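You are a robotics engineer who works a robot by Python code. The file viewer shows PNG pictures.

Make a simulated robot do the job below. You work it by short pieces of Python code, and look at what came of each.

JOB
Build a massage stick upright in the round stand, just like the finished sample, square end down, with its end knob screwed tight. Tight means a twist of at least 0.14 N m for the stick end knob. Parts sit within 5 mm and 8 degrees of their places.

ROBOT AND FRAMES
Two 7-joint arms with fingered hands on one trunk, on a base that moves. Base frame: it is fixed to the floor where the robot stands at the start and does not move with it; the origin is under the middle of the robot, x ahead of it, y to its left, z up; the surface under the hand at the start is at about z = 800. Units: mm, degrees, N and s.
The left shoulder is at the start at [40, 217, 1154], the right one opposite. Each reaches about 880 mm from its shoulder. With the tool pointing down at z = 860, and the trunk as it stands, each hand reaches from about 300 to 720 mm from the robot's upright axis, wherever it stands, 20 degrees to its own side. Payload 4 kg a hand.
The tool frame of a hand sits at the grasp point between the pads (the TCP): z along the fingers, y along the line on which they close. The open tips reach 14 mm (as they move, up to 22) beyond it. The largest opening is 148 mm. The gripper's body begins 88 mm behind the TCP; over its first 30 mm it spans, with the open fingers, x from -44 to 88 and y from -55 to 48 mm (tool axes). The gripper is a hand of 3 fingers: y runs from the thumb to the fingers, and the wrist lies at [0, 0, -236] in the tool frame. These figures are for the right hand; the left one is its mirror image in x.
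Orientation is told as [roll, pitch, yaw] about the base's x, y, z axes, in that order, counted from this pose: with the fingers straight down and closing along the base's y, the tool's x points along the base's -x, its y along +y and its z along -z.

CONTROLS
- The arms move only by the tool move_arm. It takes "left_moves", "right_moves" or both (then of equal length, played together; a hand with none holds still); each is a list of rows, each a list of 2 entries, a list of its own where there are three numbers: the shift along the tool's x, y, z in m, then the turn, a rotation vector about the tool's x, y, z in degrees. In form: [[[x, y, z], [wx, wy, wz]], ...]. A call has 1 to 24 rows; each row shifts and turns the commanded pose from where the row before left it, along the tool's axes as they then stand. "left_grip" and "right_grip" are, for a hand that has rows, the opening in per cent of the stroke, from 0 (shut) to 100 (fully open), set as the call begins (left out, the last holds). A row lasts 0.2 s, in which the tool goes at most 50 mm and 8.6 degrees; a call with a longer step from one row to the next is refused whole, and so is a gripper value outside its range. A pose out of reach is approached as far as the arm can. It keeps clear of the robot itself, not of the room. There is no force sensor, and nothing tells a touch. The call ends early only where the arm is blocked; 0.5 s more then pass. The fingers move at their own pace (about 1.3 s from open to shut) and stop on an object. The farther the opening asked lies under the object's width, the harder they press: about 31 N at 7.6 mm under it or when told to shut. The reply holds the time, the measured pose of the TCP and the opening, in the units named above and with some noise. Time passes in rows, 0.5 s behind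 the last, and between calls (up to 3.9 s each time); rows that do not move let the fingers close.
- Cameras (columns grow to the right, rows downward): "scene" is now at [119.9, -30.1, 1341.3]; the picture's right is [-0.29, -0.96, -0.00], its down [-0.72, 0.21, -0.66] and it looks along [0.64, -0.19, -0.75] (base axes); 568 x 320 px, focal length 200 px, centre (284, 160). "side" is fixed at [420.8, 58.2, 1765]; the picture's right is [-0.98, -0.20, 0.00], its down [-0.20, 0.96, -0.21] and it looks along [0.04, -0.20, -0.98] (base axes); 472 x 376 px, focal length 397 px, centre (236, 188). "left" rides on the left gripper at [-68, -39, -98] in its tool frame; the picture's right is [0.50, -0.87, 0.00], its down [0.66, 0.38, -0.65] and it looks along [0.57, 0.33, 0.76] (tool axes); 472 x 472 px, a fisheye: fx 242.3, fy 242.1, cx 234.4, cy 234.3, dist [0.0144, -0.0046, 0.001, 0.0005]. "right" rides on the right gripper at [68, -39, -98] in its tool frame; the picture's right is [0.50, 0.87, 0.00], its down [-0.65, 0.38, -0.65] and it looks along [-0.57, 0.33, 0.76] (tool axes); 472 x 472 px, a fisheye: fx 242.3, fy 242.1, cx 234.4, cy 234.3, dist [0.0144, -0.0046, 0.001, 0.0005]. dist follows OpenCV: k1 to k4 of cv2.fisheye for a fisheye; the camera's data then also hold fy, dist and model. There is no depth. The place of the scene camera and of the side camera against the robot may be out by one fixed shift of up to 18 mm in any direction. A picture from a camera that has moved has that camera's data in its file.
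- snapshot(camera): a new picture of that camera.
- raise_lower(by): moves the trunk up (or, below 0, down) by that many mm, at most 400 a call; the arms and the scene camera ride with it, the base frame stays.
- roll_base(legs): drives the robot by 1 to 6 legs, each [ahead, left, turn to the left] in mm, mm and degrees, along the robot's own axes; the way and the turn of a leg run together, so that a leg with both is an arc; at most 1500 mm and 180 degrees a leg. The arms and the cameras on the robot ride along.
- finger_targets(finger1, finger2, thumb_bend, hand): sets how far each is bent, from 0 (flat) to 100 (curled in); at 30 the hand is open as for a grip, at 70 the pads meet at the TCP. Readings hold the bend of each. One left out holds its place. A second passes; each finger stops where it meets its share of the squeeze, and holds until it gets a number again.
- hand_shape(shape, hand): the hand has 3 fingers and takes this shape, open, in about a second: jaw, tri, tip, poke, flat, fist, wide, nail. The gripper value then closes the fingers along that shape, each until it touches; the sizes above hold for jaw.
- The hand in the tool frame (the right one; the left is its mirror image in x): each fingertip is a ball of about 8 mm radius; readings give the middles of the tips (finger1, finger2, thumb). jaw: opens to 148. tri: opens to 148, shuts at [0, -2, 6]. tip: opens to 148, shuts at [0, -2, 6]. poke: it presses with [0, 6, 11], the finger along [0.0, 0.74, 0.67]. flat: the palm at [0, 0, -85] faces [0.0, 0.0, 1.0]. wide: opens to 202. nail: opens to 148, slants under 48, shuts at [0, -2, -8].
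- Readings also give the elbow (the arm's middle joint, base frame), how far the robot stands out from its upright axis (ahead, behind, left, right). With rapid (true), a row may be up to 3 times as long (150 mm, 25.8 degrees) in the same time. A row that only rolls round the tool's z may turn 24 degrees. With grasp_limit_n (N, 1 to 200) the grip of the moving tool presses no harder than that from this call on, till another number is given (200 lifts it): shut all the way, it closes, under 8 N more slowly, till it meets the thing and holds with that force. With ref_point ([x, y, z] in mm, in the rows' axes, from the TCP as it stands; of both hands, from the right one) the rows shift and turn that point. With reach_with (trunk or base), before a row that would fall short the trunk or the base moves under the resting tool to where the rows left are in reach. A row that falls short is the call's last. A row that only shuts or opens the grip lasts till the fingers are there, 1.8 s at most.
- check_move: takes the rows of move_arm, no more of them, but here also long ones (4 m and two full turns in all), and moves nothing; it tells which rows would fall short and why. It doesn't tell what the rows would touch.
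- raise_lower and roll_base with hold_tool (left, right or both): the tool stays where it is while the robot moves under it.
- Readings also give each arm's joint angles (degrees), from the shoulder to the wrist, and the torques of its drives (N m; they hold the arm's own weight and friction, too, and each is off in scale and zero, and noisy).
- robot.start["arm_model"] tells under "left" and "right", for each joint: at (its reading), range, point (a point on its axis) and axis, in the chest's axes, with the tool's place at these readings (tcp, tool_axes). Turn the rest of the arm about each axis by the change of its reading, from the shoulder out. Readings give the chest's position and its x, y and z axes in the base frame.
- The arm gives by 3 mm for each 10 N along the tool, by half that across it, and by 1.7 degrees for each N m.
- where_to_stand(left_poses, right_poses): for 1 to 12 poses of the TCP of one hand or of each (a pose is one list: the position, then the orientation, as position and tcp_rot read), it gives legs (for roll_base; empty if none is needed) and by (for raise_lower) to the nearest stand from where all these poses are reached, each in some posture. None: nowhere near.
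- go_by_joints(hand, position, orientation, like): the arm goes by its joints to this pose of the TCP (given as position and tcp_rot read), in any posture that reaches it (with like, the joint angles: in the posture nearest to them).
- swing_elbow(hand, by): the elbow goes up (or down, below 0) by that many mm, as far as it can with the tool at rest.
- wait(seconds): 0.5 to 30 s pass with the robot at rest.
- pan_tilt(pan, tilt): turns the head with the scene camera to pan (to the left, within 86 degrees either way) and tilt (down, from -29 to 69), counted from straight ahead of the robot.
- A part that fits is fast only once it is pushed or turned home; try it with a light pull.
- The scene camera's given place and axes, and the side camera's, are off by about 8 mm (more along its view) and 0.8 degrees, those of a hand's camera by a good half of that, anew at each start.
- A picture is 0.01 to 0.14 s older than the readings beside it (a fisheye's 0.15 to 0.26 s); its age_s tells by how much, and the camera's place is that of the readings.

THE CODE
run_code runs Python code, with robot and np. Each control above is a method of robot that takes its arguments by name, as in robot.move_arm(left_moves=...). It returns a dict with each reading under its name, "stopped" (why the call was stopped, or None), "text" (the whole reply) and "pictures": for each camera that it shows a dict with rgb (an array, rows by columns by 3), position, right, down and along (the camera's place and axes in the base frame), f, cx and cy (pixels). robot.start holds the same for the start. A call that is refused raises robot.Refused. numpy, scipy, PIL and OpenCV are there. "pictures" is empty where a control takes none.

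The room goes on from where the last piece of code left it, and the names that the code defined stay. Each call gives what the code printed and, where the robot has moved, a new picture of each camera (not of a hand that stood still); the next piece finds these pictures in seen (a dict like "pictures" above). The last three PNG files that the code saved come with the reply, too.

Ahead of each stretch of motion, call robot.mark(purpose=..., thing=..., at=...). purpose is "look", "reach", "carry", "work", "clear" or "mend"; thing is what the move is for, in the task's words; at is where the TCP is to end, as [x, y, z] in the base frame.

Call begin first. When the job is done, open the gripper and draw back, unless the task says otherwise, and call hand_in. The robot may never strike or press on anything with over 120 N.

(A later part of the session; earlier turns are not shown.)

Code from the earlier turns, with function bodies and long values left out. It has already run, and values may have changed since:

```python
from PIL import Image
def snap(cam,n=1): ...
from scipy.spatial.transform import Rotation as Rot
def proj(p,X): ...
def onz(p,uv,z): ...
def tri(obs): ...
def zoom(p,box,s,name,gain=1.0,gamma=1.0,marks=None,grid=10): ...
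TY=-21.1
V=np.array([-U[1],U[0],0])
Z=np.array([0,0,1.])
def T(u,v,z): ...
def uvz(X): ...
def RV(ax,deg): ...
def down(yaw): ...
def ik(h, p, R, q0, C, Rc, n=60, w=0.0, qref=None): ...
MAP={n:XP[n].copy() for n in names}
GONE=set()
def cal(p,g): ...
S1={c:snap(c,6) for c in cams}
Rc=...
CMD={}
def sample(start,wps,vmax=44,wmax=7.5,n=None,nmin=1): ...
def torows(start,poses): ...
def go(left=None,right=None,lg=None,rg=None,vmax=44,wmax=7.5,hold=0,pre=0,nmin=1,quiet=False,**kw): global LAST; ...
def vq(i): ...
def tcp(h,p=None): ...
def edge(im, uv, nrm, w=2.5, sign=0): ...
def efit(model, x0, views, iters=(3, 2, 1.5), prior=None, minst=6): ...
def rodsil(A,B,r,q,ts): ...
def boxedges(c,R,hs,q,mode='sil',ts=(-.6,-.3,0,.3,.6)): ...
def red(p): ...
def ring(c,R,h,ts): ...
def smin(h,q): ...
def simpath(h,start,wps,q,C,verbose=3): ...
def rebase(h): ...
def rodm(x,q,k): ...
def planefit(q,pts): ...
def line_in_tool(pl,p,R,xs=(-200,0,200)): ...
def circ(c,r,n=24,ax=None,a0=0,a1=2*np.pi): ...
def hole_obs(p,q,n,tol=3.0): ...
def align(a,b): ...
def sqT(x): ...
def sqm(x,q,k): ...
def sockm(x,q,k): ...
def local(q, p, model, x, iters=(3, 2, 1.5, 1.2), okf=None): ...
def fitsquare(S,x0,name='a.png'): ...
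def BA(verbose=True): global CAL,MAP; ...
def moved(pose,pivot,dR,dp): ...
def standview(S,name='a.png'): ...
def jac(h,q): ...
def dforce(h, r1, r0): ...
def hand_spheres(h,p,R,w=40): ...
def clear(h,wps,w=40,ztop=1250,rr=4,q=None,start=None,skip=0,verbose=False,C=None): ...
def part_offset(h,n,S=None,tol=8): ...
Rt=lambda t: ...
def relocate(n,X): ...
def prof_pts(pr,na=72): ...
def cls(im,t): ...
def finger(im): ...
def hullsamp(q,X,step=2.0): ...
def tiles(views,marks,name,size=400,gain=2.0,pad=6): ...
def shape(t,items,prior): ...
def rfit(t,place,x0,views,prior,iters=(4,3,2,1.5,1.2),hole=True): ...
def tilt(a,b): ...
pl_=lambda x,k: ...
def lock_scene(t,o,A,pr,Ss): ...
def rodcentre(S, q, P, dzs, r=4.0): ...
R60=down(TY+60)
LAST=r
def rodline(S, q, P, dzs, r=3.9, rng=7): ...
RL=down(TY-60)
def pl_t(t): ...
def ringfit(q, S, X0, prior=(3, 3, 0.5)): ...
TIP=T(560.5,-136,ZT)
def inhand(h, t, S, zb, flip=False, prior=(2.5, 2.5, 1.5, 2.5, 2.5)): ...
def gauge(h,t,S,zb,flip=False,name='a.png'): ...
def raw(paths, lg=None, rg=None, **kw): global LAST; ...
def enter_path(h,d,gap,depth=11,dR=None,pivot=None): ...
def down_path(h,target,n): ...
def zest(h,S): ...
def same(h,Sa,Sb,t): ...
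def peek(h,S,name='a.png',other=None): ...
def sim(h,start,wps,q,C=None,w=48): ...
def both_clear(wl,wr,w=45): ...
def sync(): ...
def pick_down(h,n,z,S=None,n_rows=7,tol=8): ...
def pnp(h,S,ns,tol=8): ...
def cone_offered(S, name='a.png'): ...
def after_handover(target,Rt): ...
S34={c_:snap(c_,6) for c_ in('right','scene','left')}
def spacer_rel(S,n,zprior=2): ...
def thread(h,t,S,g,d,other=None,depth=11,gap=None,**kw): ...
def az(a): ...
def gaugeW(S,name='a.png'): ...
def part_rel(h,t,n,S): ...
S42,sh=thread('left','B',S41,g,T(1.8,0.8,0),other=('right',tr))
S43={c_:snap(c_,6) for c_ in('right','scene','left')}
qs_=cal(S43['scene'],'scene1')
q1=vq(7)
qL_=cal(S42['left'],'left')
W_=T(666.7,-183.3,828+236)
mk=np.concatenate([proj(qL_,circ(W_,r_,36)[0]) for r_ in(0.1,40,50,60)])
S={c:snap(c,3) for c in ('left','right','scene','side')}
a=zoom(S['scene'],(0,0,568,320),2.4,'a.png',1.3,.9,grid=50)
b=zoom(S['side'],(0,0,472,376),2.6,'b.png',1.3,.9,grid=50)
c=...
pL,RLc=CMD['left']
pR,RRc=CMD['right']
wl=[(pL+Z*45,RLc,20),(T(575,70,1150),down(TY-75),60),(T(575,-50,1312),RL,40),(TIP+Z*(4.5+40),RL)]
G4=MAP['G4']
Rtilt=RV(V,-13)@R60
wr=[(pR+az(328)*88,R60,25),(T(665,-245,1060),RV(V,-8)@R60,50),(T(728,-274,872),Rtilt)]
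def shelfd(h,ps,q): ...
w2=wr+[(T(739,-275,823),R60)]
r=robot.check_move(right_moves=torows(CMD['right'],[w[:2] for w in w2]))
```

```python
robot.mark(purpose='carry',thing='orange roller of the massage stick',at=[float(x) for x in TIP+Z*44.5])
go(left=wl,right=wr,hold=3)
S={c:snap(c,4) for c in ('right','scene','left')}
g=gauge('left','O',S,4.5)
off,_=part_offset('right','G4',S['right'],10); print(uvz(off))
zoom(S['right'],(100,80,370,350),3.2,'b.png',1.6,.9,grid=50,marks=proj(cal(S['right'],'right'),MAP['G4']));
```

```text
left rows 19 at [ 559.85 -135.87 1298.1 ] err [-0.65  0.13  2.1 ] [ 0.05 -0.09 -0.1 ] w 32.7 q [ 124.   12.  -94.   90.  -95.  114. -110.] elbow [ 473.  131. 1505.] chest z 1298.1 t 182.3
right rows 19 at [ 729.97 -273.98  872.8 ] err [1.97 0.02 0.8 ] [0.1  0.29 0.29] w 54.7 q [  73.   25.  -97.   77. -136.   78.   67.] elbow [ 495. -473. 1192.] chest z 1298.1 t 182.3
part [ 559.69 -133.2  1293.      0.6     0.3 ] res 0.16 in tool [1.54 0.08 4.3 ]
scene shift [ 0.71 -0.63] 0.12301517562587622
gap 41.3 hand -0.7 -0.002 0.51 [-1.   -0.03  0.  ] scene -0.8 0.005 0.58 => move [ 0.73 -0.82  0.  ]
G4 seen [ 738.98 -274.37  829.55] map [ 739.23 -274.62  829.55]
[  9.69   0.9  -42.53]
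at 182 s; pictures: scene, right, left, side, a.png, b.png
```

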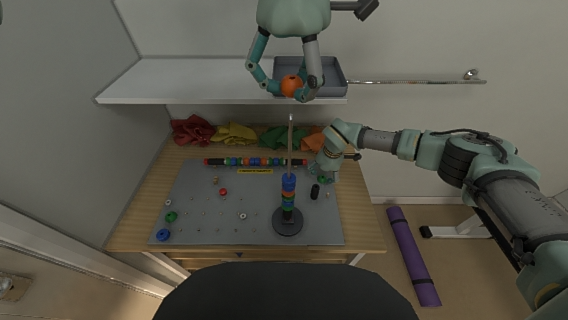

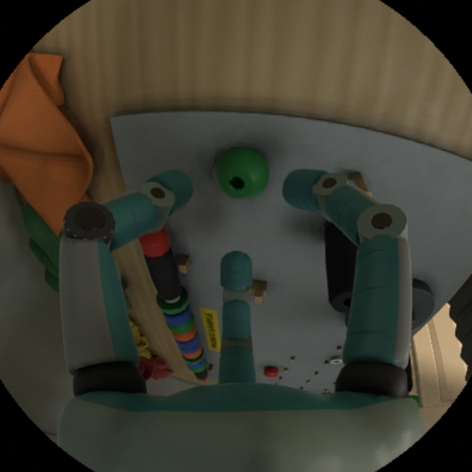

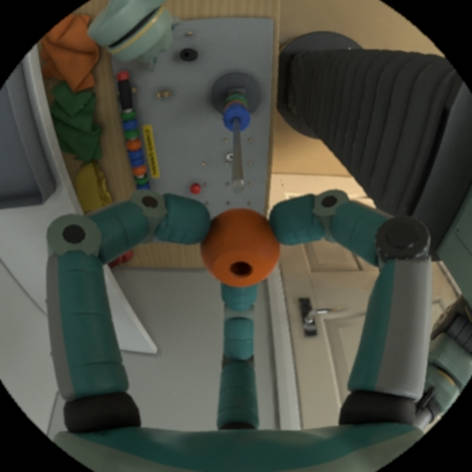

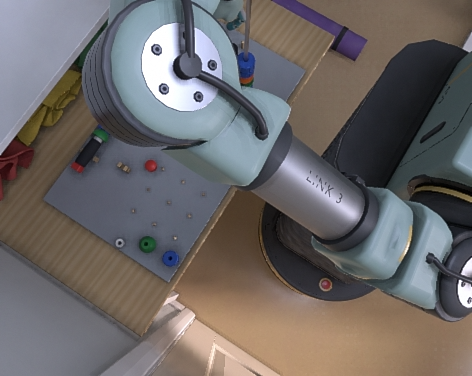

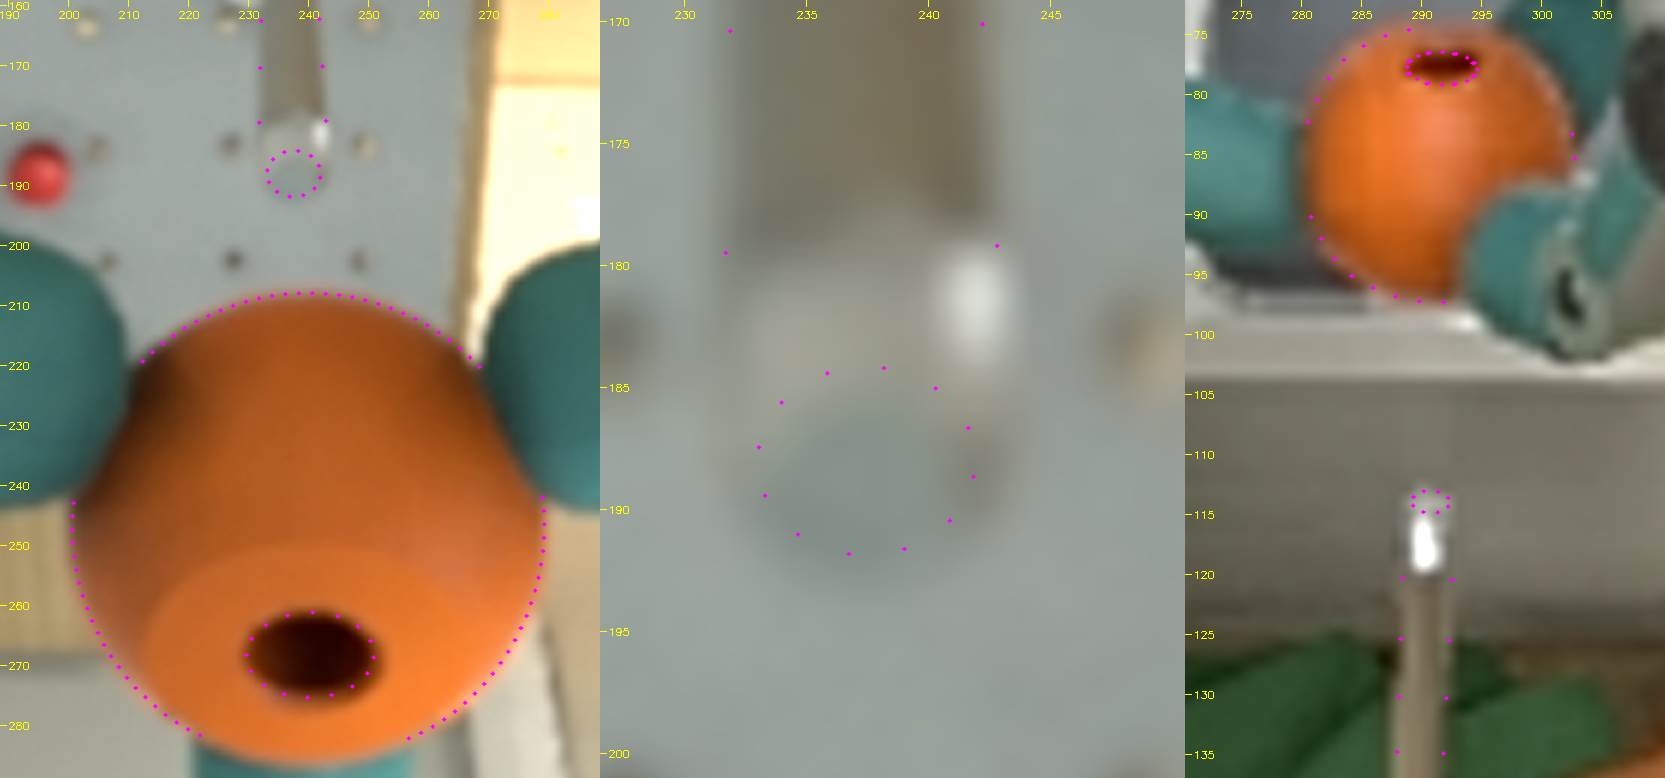

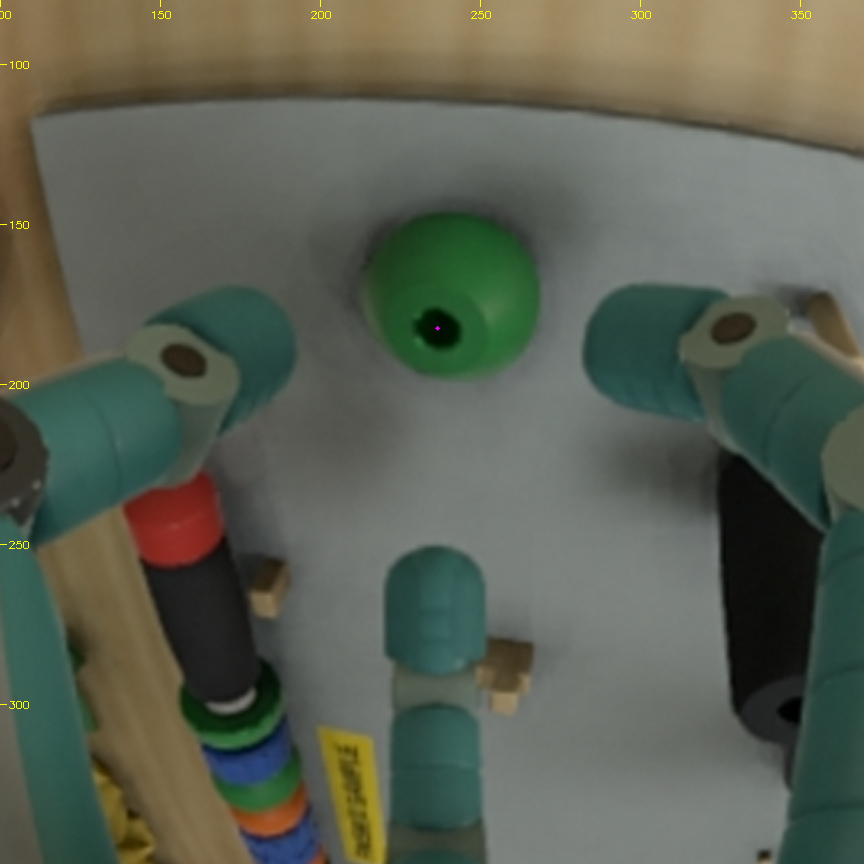

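```python
def pose_path(h,target,Rt,n,lat=1.5,rot=1.0):
    p,R=CMD[h]; t=np.linspace(0,1,n+1)[1:]; s=t*t*(3-2*t); d=target-p; rv=Rot.from_matrix(Rt@R.T).as_rotvec()
    return [(p+d*[1,1,0]*min(1,a*lat)+Z*d[2]*a,Rot.from_rotvec(rv*min(1,a*rot)).as_matrix()@R) for a in s]
P1=enter_path('left',T(0.7,-1.1,0),g['gap'],11)
tg=CMD['right'][0]+off+Z*(-19.5+12)+T(0.5,-0.3,0); print(uvz(tg))
P2=pose_path('right',tg,R60,len(P1)-1)
print(shelfd('right',P2,np.array(LAST['right_joint angles'])))
robot.mark(purpose='carry',thing='orange roller onto the rod',at=[float(x) for x in P1[-1][0]])
raw({'left':P1+[P1[-1]],'right':P2})
S2={c:snap(c,3) for c in ('right','scene','left')}; peek('left',S2,other='right'); print(same('left',S['left'],S2['left'],'O'))
rel=part_rel('right','G','G4',S2['right'])
```

```text
[ 738.19 -273.4   821.97]
[(113, np.float64(0.0), 75), (108, np.float64(0.0), 73), (101, np.float64(0.0), 69), (94, np.float64(0.0), 64), (87, np.float64(0.0), 58), (84, np.float64(0.0), 53), (83, np.float64(0.0), 48), (84, np.float64(0.0), 44), (84, np.float64(0.0), 43)]
left at [ 560.75 -136.81 1245.  ] err [-0.45  0.29  1.33] w 32.7 q [ 119.   12.  -94.   96.  -97.  109. -103.] elbow [ 491.  136. 1473.] t 185.1
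right at [ 738.62 -271.39  824.5 ] err [0.43 2.01 2.53] w 55.1 q [  69.   13.  -96.   45. -120.   81.   42.] elbow [ 509. -398. 1169.] t 185.1
part shift in picture [-0. -0.] 4223 4225
0.04159498491635816
G4 seen [ 737.65 -272.48  829.55] map [ 739.23 -274.62  829.55]
foot from the TCP [ -0.68  -1.76 -11.56] 0.15
at 185 s; pictures: scene, right, left, side, a.png
```

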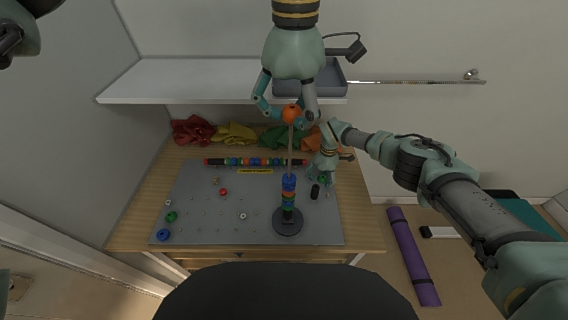

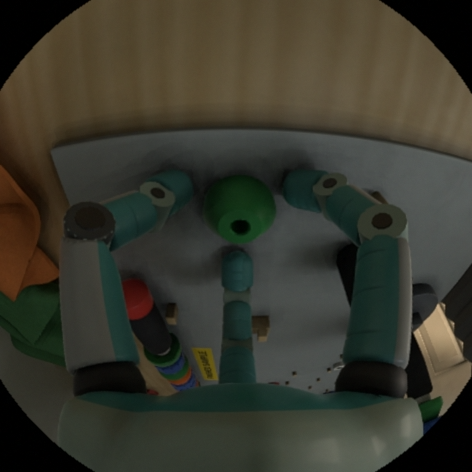

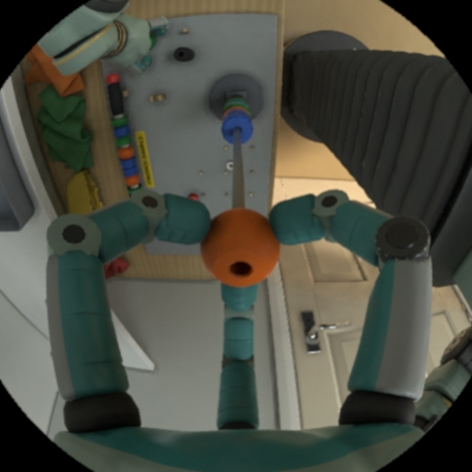

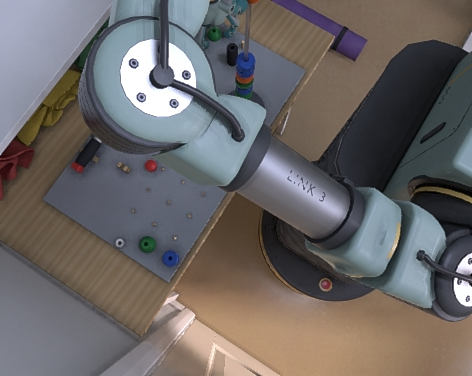

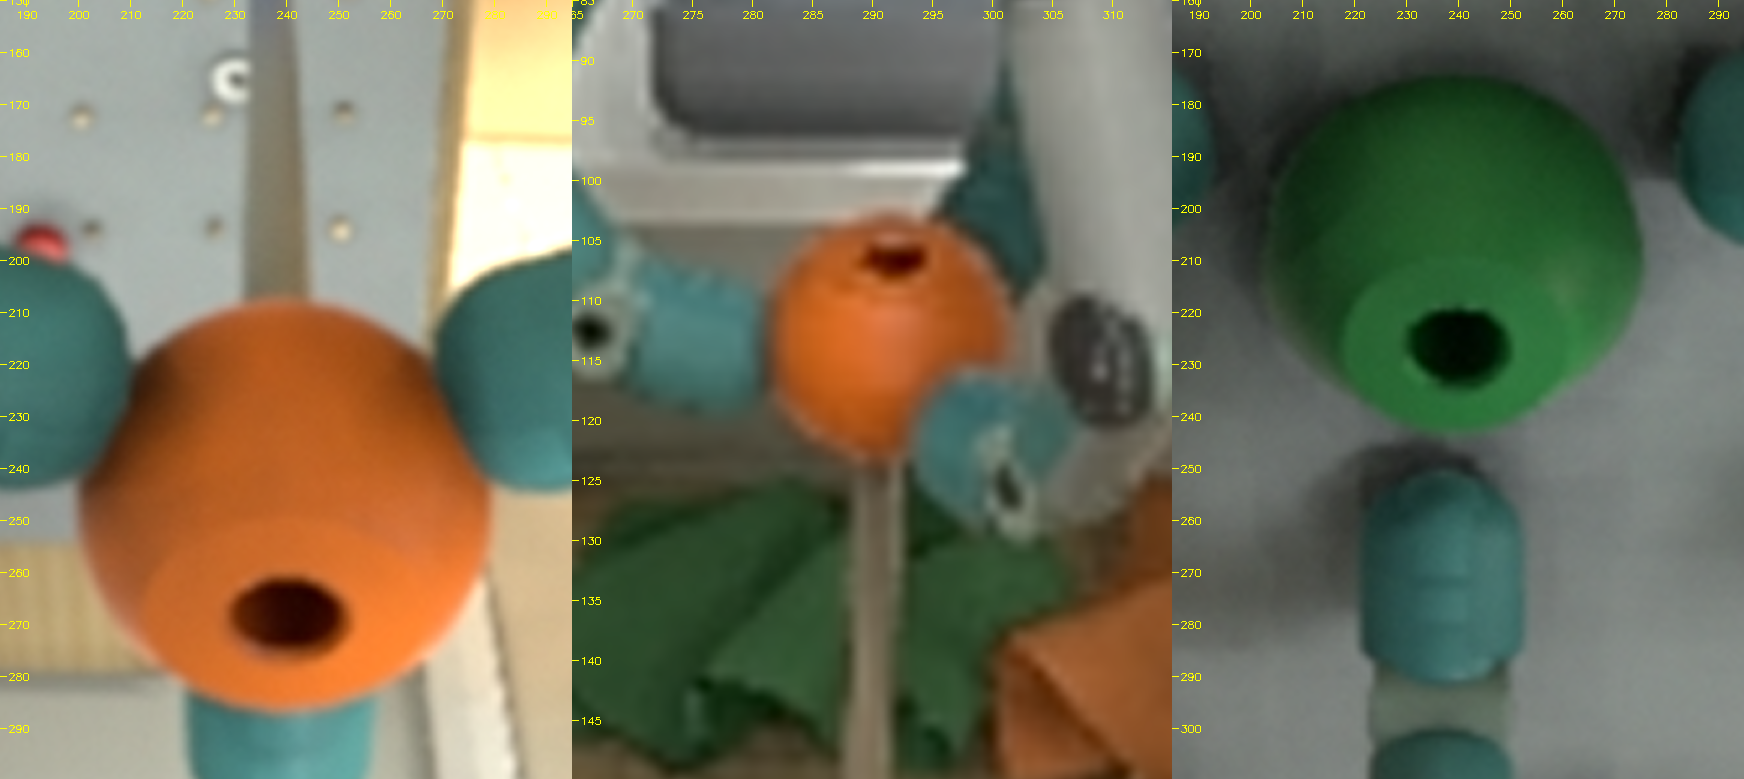

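```python
pl,Rl=CMD['left']; pr,Rr=CMD['right']
zs=[5,13,22,31,37,40,40]
robot.mark(purpose='carry',thing='orange roller down the rod',at=[float(x) for x in pl-Z*40])
raw({'left':[(pl-Z*z,Rl) for z in zs],'right':[(pr+T(-0.5,-1.2,0),Rr)]*len(zs)},rg=0,grasp_limit_n=7)
S3={c:snap(c,3) for c in ('right','scene','left')}; peek('left',S3,other='right')
rel=part_rel('right','G','G4',S3['right']); print(LAST['right_fingertips'])
```

```text
left at [ 561.61 -136.26 1204.4 ] err [0.41 0.84 0.73] w 32.8 q [ 114.   13.  -95.   99. -100.  105.  -98.] elbow [ 501.  139. 1446.] t 187.1
right at [ 739.55 -274.9   822.5 ] err [ 1.86 -0.29  0.53] w 34.8 q [  69.   13.  -96.   46. -121.   81.   42.] elbow [ 507. -397. 1167.] t 187.1
G4 seen [ 737.64 -271.5   829.55] map [ 739.23 -274.62  829.55]
foot from the TCP [ -1.22   1.36 -10.86] 0.16
[[22.1, 13.2, 5.2], [-22.0, 11.7, 5.1], [0.2, -24.0, 4.9]]
at 187 s; pictures: scene, right, left, side, a.png
```

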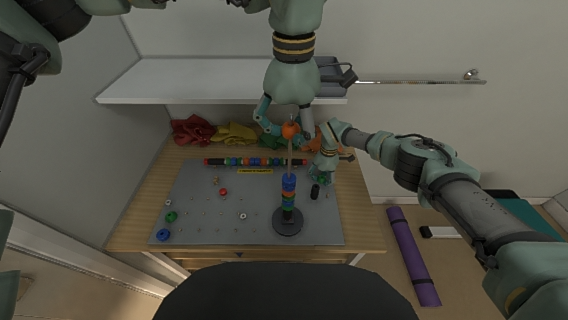

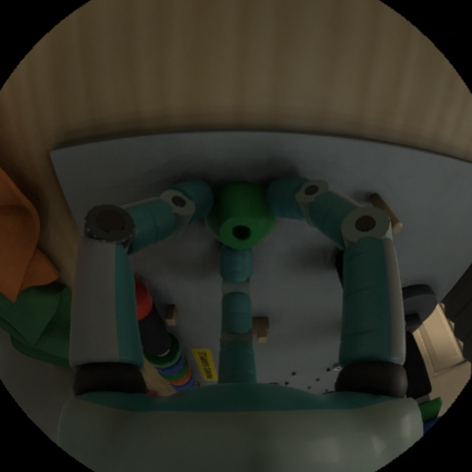

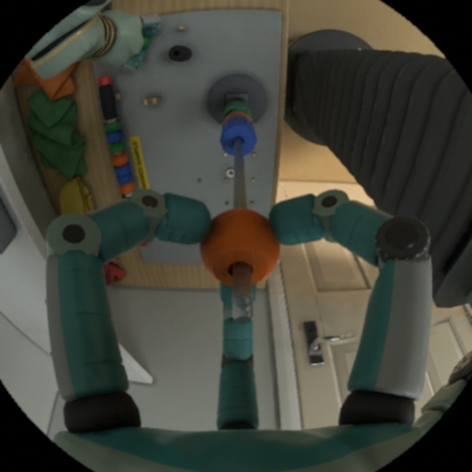

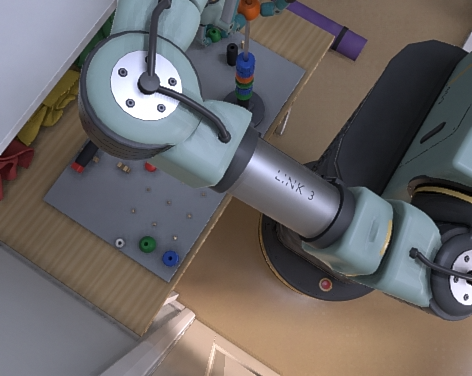

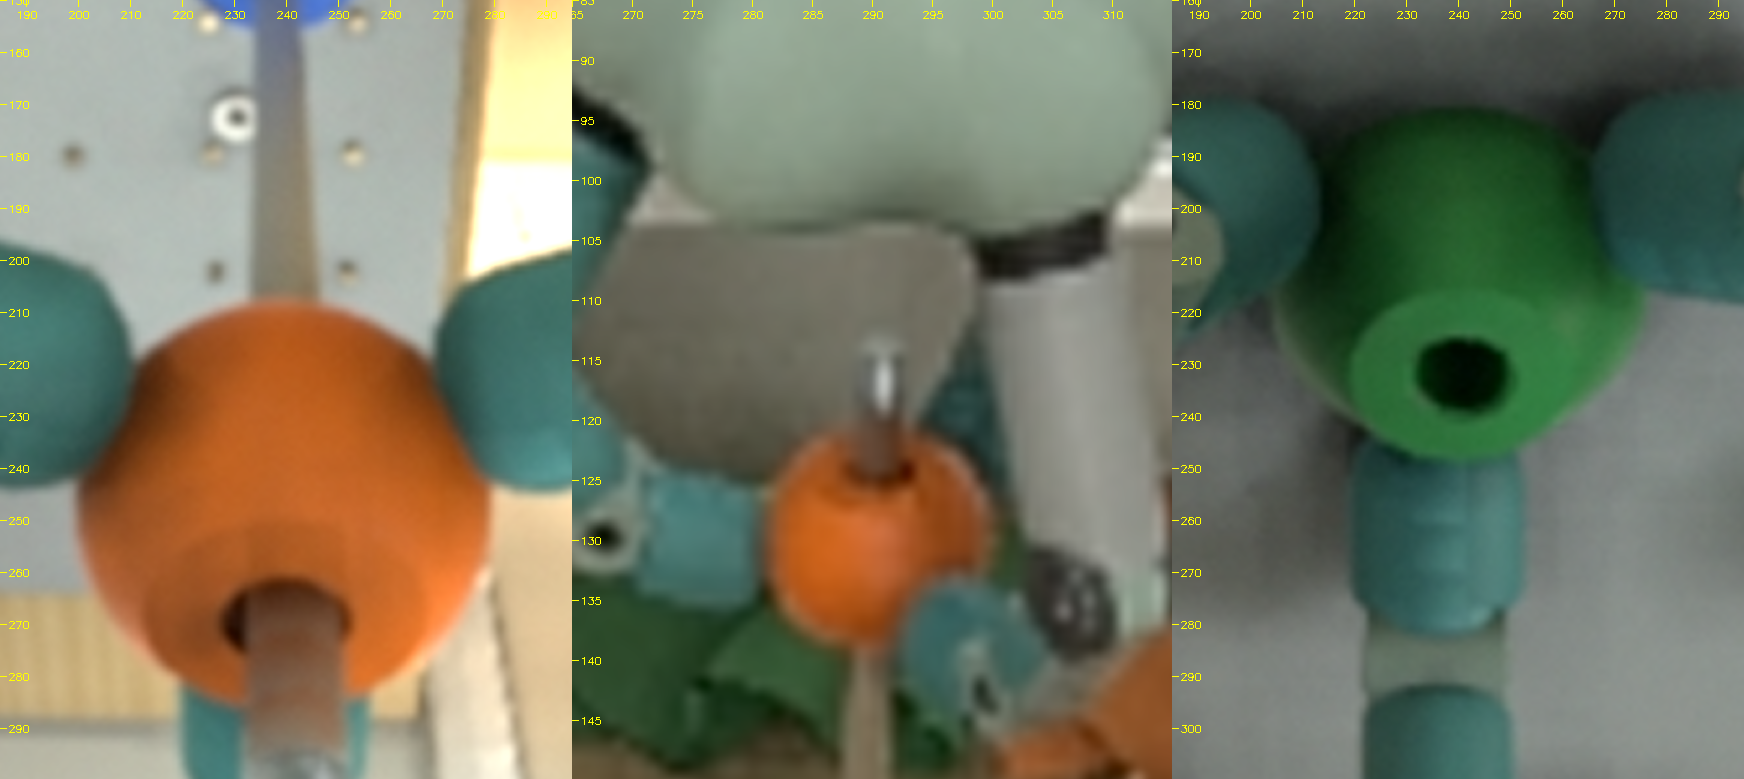

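```python
pl,Rl=CMD['left']; pr,Rr=CMD['right']
RW3=down(TY-27)
wl=[(pl+T(0,85,4),Rl,25),(T(578,42,1165),down(TY-48),45),(T(572,21,862),RW3)]
wr=[(pr+Z*9,Rr,3),(T(728,-274,872),Rtilt,25),(T(682,-275,985),RV(V,-3)@R60)]
clear('left',wl,45,skip=0); clear('right',wr,36); both_clear(wl,wr)
print(shelfd('right',sample(CMD['right'],wr,n=16),np.array(LAST['right_joint angles'])))
print(sim('left',CMD['left'],wl,np.array(LAST['left_joint angles'])))
robot.mark(purpose='clear',thing='orange roller',at=[float(x) for x in pl])
raw({'left':[CMD['left']]*2},lg=32.3)
S4=snap('scene',2); zoom(S4,(250,100,330,240),6,'a.png',1.5,.9);
```

```text
left {'rod': 12, 'shelf': 147, 'wall': 101, 'handle': 223} ik err 0.0 q end [  77.   32. -110.  102. -131.   79.  -63.]
right {'rod': 114, 'shelf': 13, 'wall': 660, 'handle': 774} ik err 0.0 q end [  86.   29.  -98.   87. -124.   94.   61.]
hand to hand 150 rows 13
[(79, np.float64(0.0), 45), (80, np.float64(0.0), 52), (85, np.float64(0.0), 58), (91, np.float64(0.0), 63), (99, np.float64(0.0), 69), (108, np.float64(0.0), 74), (113, np.float64(0.0), 77), (114, np.float64(0.0), 79), (113, np.float64(0.0), 81), (110, np.float64(0.0), 82), (110, np.float64(0.0), 83), (110, np.float64(0.0), 85), (112, np.float64(0.0), 85), (114, np.float64(0.0), 86), (114, np.float64(0.0), 87), (114, np.float64(0.0), 87)]
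(array([  76.59,   32.08, -109.52,  102.47, -130.7 ,   79.41,  -63.41]), {'err': 0.01, 'smin': 0.36, 'lim': 30.54, 'ev': 292.09, 'handle': 287.36, 'rod': 13.77, 'chest': 404.84}, array([ 484.,  259., 1214.]))
left at [ 561.49 -136.52 1204.5 ] err [0.29 0.58 0.83] w 48.2 q [ 114.   13.  -95.   99. -100.  105.  -98.] elbow [ 501.  139. 1446.] t 188.2
at 188 s; pictures: scene, left, side, a.png
```

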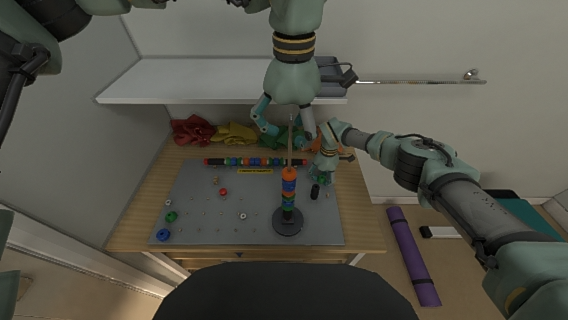

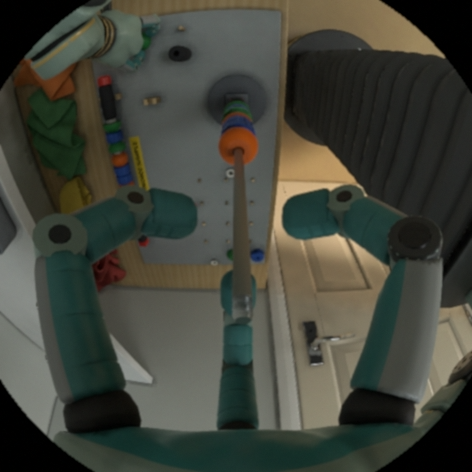

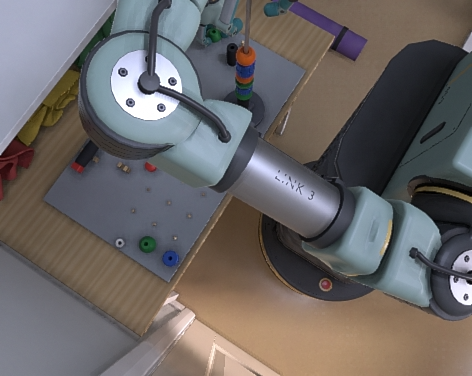

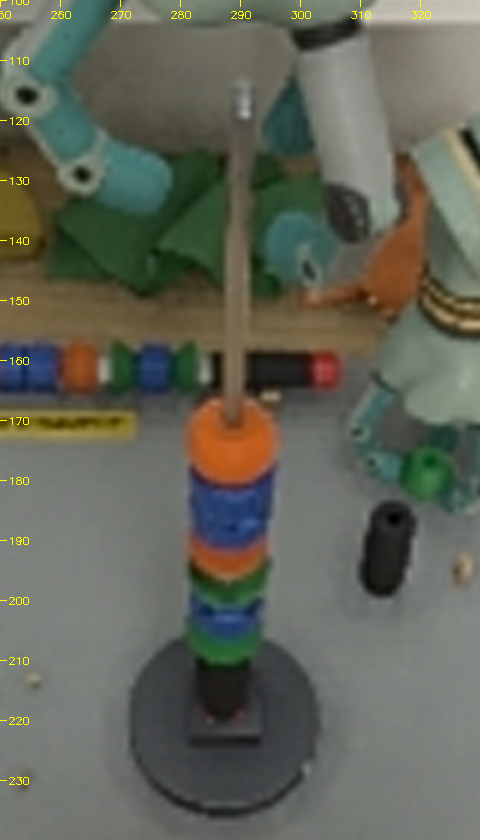

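```python
robot.mark(purpose='reach',thing='white spacer',at=[float(x) for x in T(572,20,810)])
go(left=wl,right=wr,hold=2,vmax=40)
S={c:snap(c,4) for c in ('right','scene','left')}
rel=spacer_rel(S['left'],'W3')
zoom(S['left'],(150,90,330,270),5,'a.png',1.5,.9,marks=proj(cal(S['left'],'left'),[MAP['W3'],T(581,39,818),T(581,-22,818),T(521,39,818)]));
inhand('right','G',S['right'],11.5);
```

```text
left rows 16 at [573.32  22.29 860.6 ] err [ 1.32  1.29 -1.4 ] [ 0.23  0.22 -0.3 ] w 48.4 q [  77.   32. -110.  103. -131.   80.  -63.] elbow [ 483.  260. 1215.] chest z 1298.0 t 192.0
right rows 16 at [ 681.96 -274.28  985.8 ] err [-0.04  0.72  0.8 ] [0.34 0.38 0.08] w 34.6 q [  86.   29.  -97.   89. -124.   95.   62.] elbow [ 502. -499. 1271.] chest z 1298.0 t 192.0
W3 seen [571.71  19.89 817.52] map [572.13  20.41 817.52]
spacer top from the TCP [ -0.9   -2.88 -40.36]
part [ 680.14 -273.41  973.66    0.7    -4.09] res 0.14 in tool [-0.69  2.03 11.77]
at 192 s; pictures: scene, right, left, side, a.png
```

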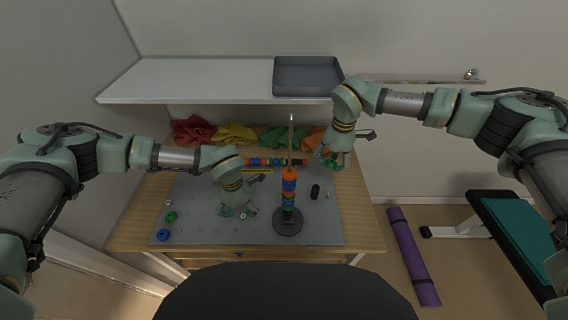

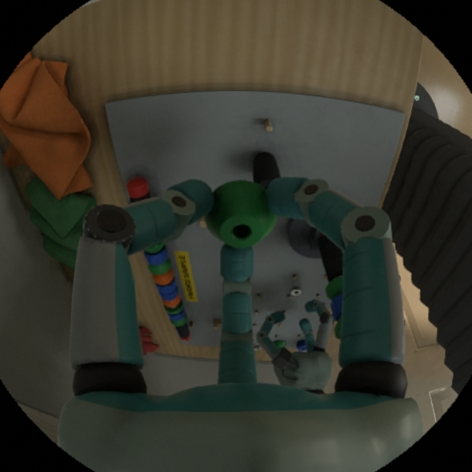

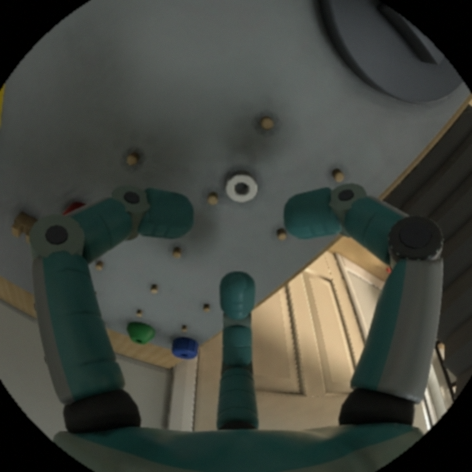

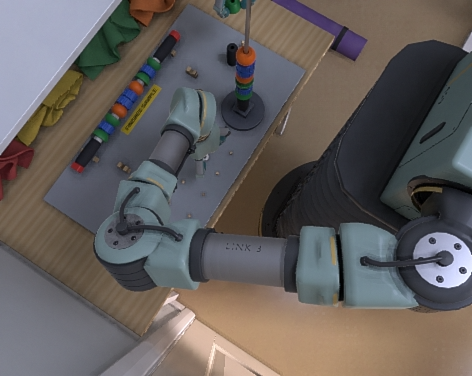

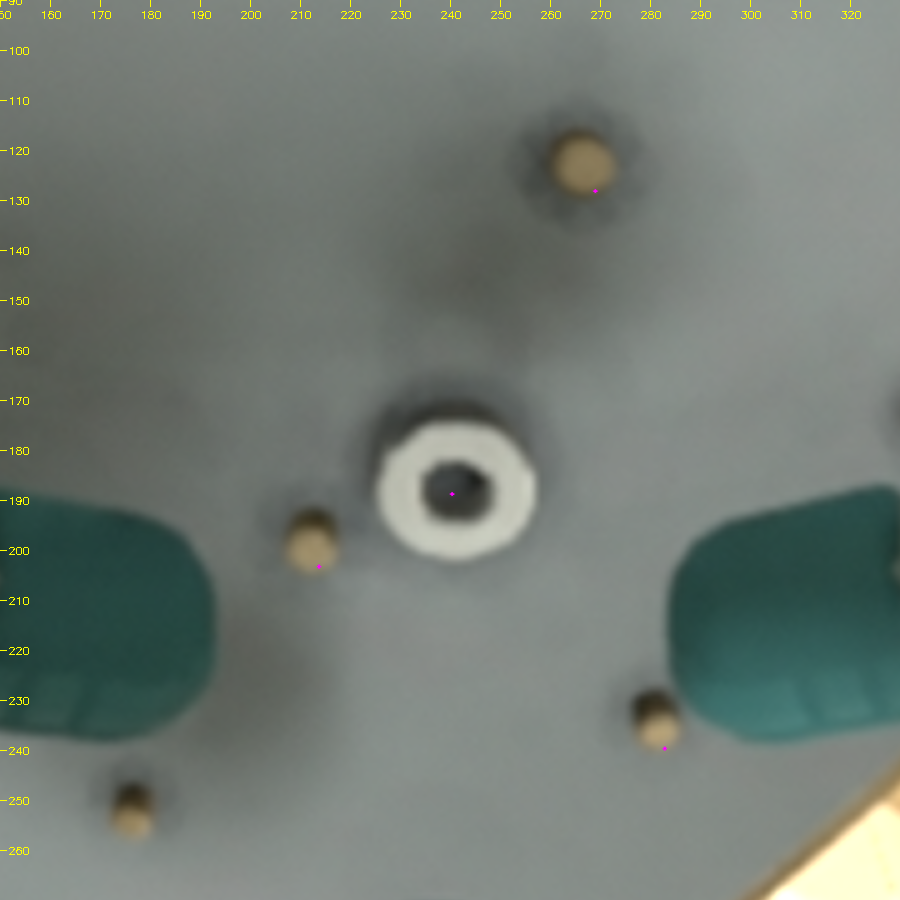

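```python
q=cal(S['left'],'left'); pg=onz(q,(212.6,199.8),818.5); w3=onz(q,(241.3,188),818.5); d=uvz(pg-w3); print(d,np.degrees(np.arctan2(d[1],d[0])))
tg=CMD['left'][0]+T(-1.0,-2.4,-49.5)
raw({'left':down_path('left',tg,6)+[(tg,RW3)]},lg=21)
S=snap('left',4); rel=spacer_rel(S,'W3'); print(LAST['left_fingertips'])
zoom(S,(170,160,310,300),6,'a.png',1.8,.9);
```

```text
[10.86 17.58  0.  ] 58.28390355579169
left at [571.41  18.34 811.8 ] err [ 0.41 -0.26 -0.7 ] w 29.8 q [  72.   30. -111.   97. -133.   75.  -63.] elbow [ 481.  245. 1182.] t 193.7
not found W3
spacer top from the TCP [0.57 1.91 5.02]
[[-19.3, 12.2, -8.6], [19.8, 10.9, -8.0], [-0.4, -23.1, -8.2]]
at 194 s; pictures: scene, left, side, a.png
```

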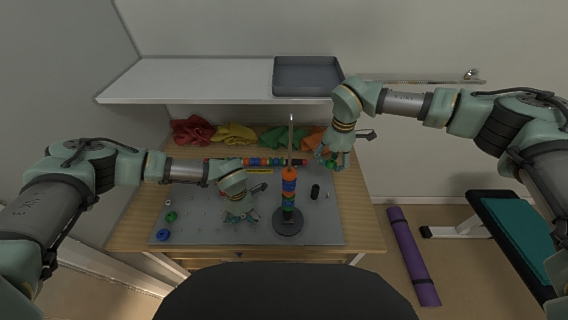

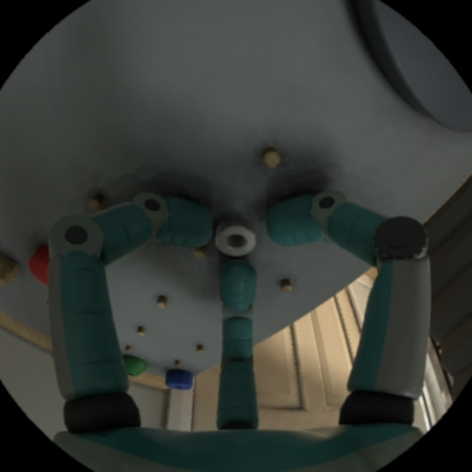

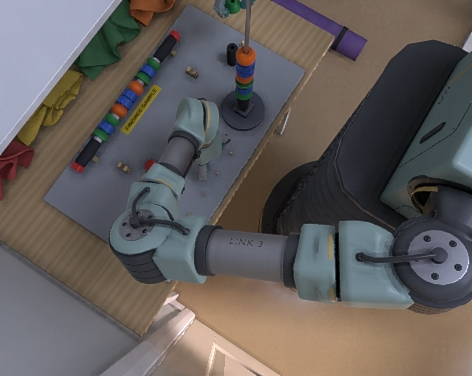

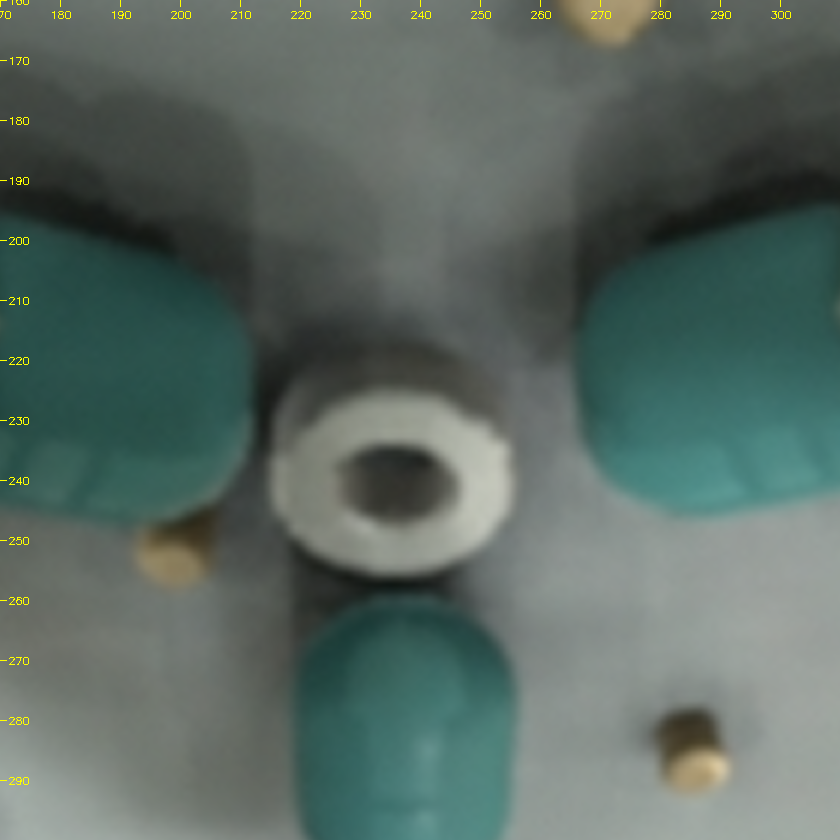

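```python
p,R=CMD['left']; tg=p+T(0.9,1.6,-2.7)
raw({'left':[(tg,R),(tg,R)]})
raw({'left':[(tg,R)]},lg=0,grasp_limit_n=5)
S=snap('left',4); q=cal(S,'left'); p_,R_=tcp('left',S); x,mk=ringfit(q,S,uvz(p_+Z*8),(3,3,2)); print(R_.T@(T(*x)-p_),LAST['left_fingertips'])
zoom(S,(170,160,310,300),6,'a.png',1.8,.9,marks=mk);
```

```text
left at [573.64  20.05 810.7 ] err [ 1.74 -0.15  0.9 ] w 29.8 q [  71.   30. -111.   97. -133.   75.  -63.] elbow [ 481.  248. 1184.] t 194.3
left at [573.89  20.25 810.5 ] err [1.99 0.05 0.7 ] w 15.7 q [  71.   30. -111.   97. -133.   75.  -63.] elbow [ 481.  248. 1184.] t 195.5
[ 2.29  0.03 -7.12] [[-12.4, 6.8, -8.6], [13.1, 7.9, -8.3], [-0.3, -16.3, -9.0]]
at 196 s; pictures: scene, left, side, a.png
```

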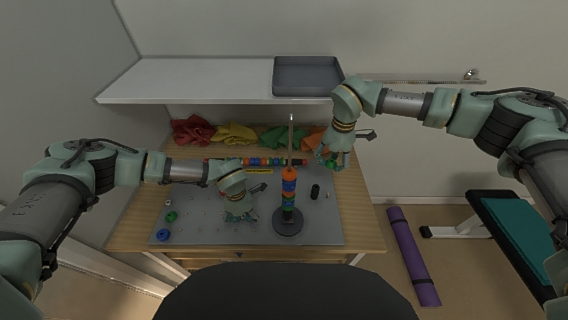

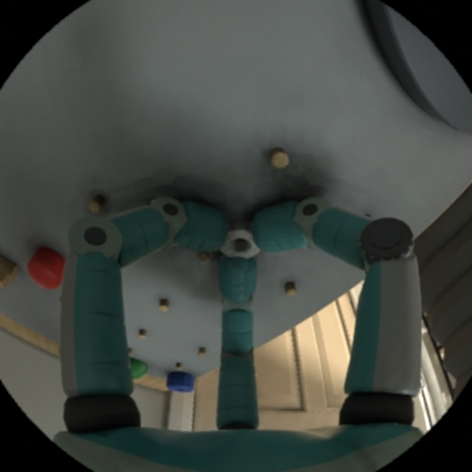

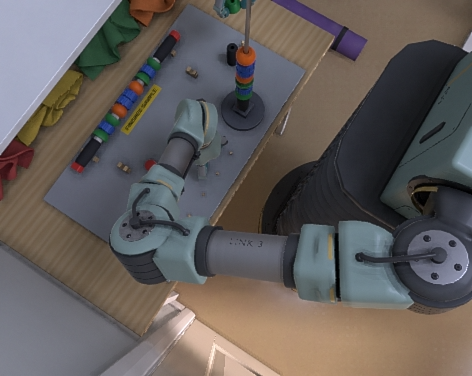

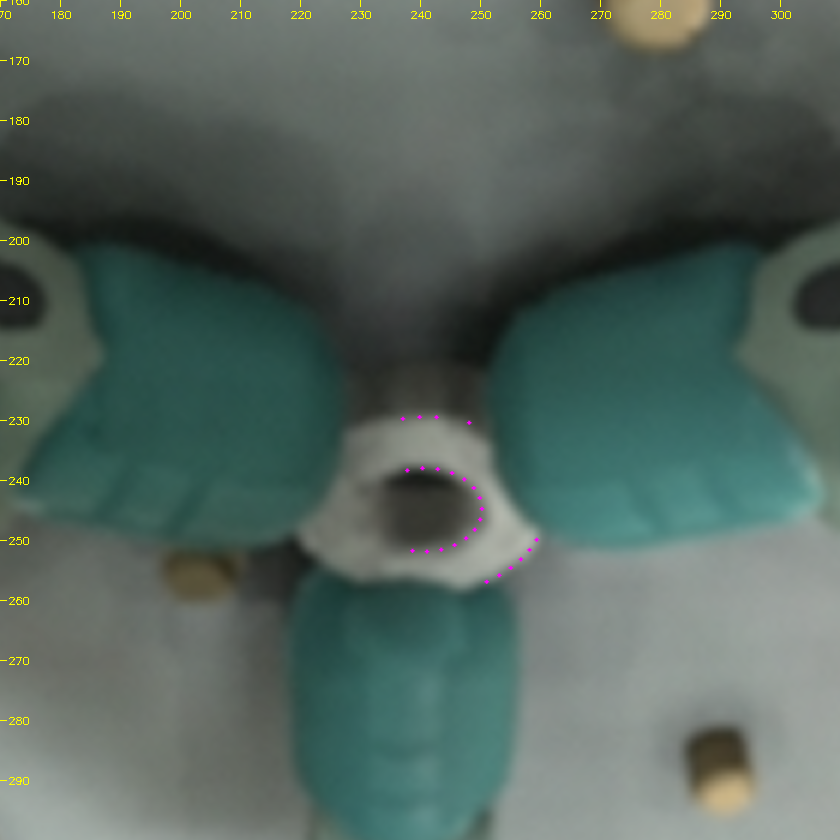

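```python
p,R=CMD['left']
robot.mark(purpose='carry',thing='white spacer',at=[float(x) for x in TIP+Z*20])
raw({'left':[(p+Z*z,R) for z in (6,14,22,30)]})
S=snap('left',4); q=cal(S,'left'); p_,R_=tcp('left',S); x,mk=ringfit(q,S,uvz(p_+Z*8),(3,3,2)); print(R_.T@(T(*x)-p_),LAST['left_fingertips'])
zoom(S,(170,160,310,300),6,'a.png',1.8,.9,marks=mk);
```

```text
left at [573.9   19.94 839.7 ] err [ 2.   -0.26 -0.1 ] w 16.1 q [  75.   32. -110.  101. -132.   78.  -63.] elbow [ 483.  254. 1205.] t 196.8
[ 3.97  0.69 -5.81] [[-12.4, 6.8, -8.6], [13.1, 7.9, -8.3], [-0.3, -16.3, -9.0]]
at 197 s; pictures: scene, left, side, a.png
```

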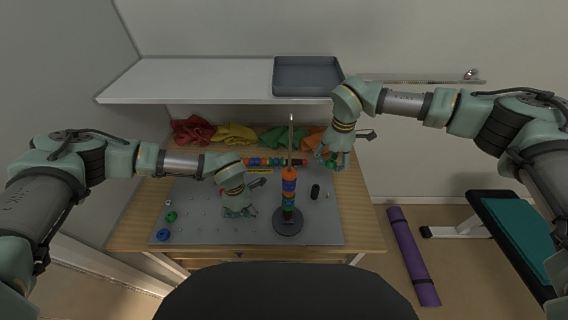

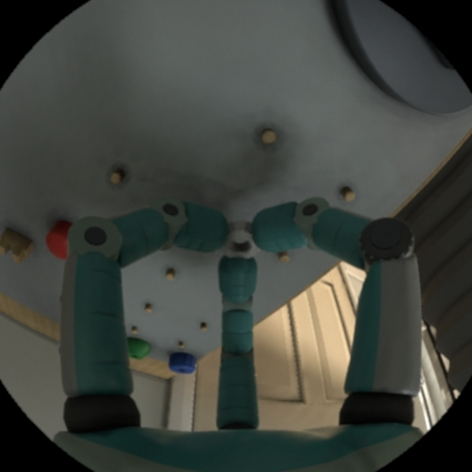

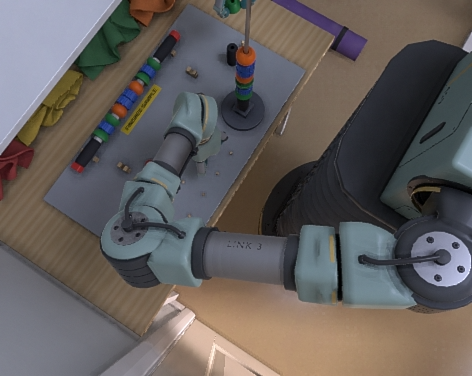

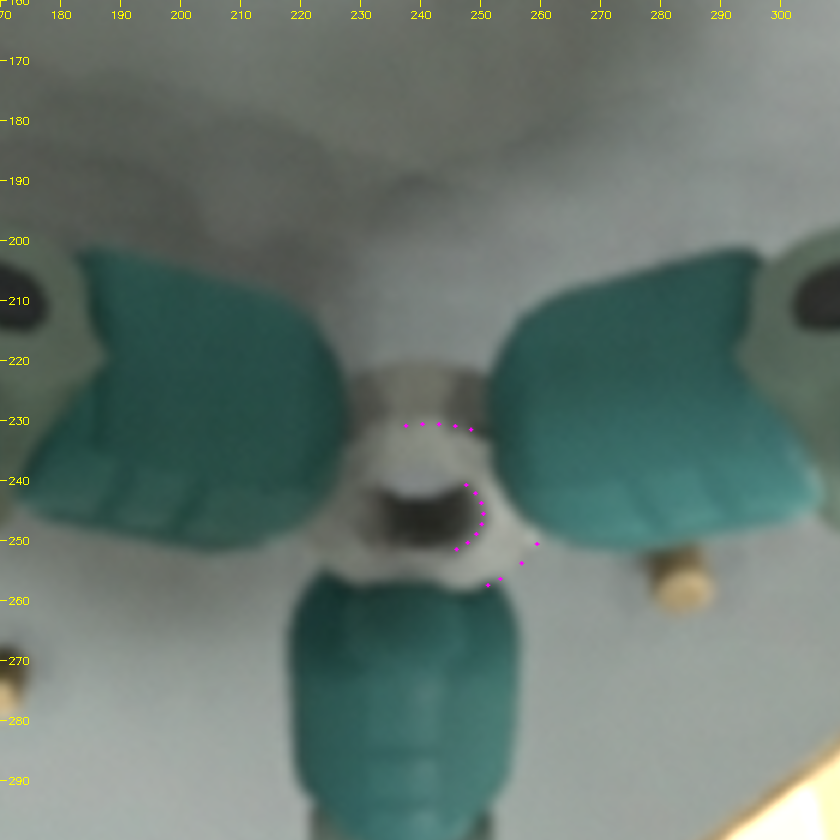

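```python
SW3=S
p,R=CMD['left']
wl=[(T(578,35,1150),down(TY-45),50),(T(572,-20,1285),RL,40),(TIP+Z*20+T(0.5,-1,0),RL)]
clear('left',wl,17); both_clear(wl,[CMD['right']])
go(left=wl,hold=3,vmax=42)
S={c:snap(c,6) for c in ('scene','left')}
g=gaugeW(S)
zoom(S['left'],(190,170,290,280),8,'b.png',1.6,.9);
```

```text
left {'rod': 9, 'shelf': 153, 'wall': 106, 'handle': 224} ik err 0.0 q end [ 122.   11.  -96.   91.  -94.  110. -107.]
hand to hand 80 rows 15
left rows 18 at [ 562.91 -135.76 1271.8 ] err [1.91 1.24 0.3 ] [ 0.05 -0.09 -0.  ] w 16.1 q [ 121.   12.  -94.   93.  -96.  111. -106.] elbow [ 482.  134. 1487.] chest z 1302.7 t 201.2
ring top in tool [ 2.    0.15 -7.18]
gap 19.4 hand 1.3 0.5 scene (not locked) 1.5 0.52 => move [-1.35  1.55  0.  ] hole in scene predicted [291.32 103.42] tip [290.02 116.8 ] tip in hand [241.8  214.14]
at 201 s; pictures: scene, left, side, a.png, b.png
```

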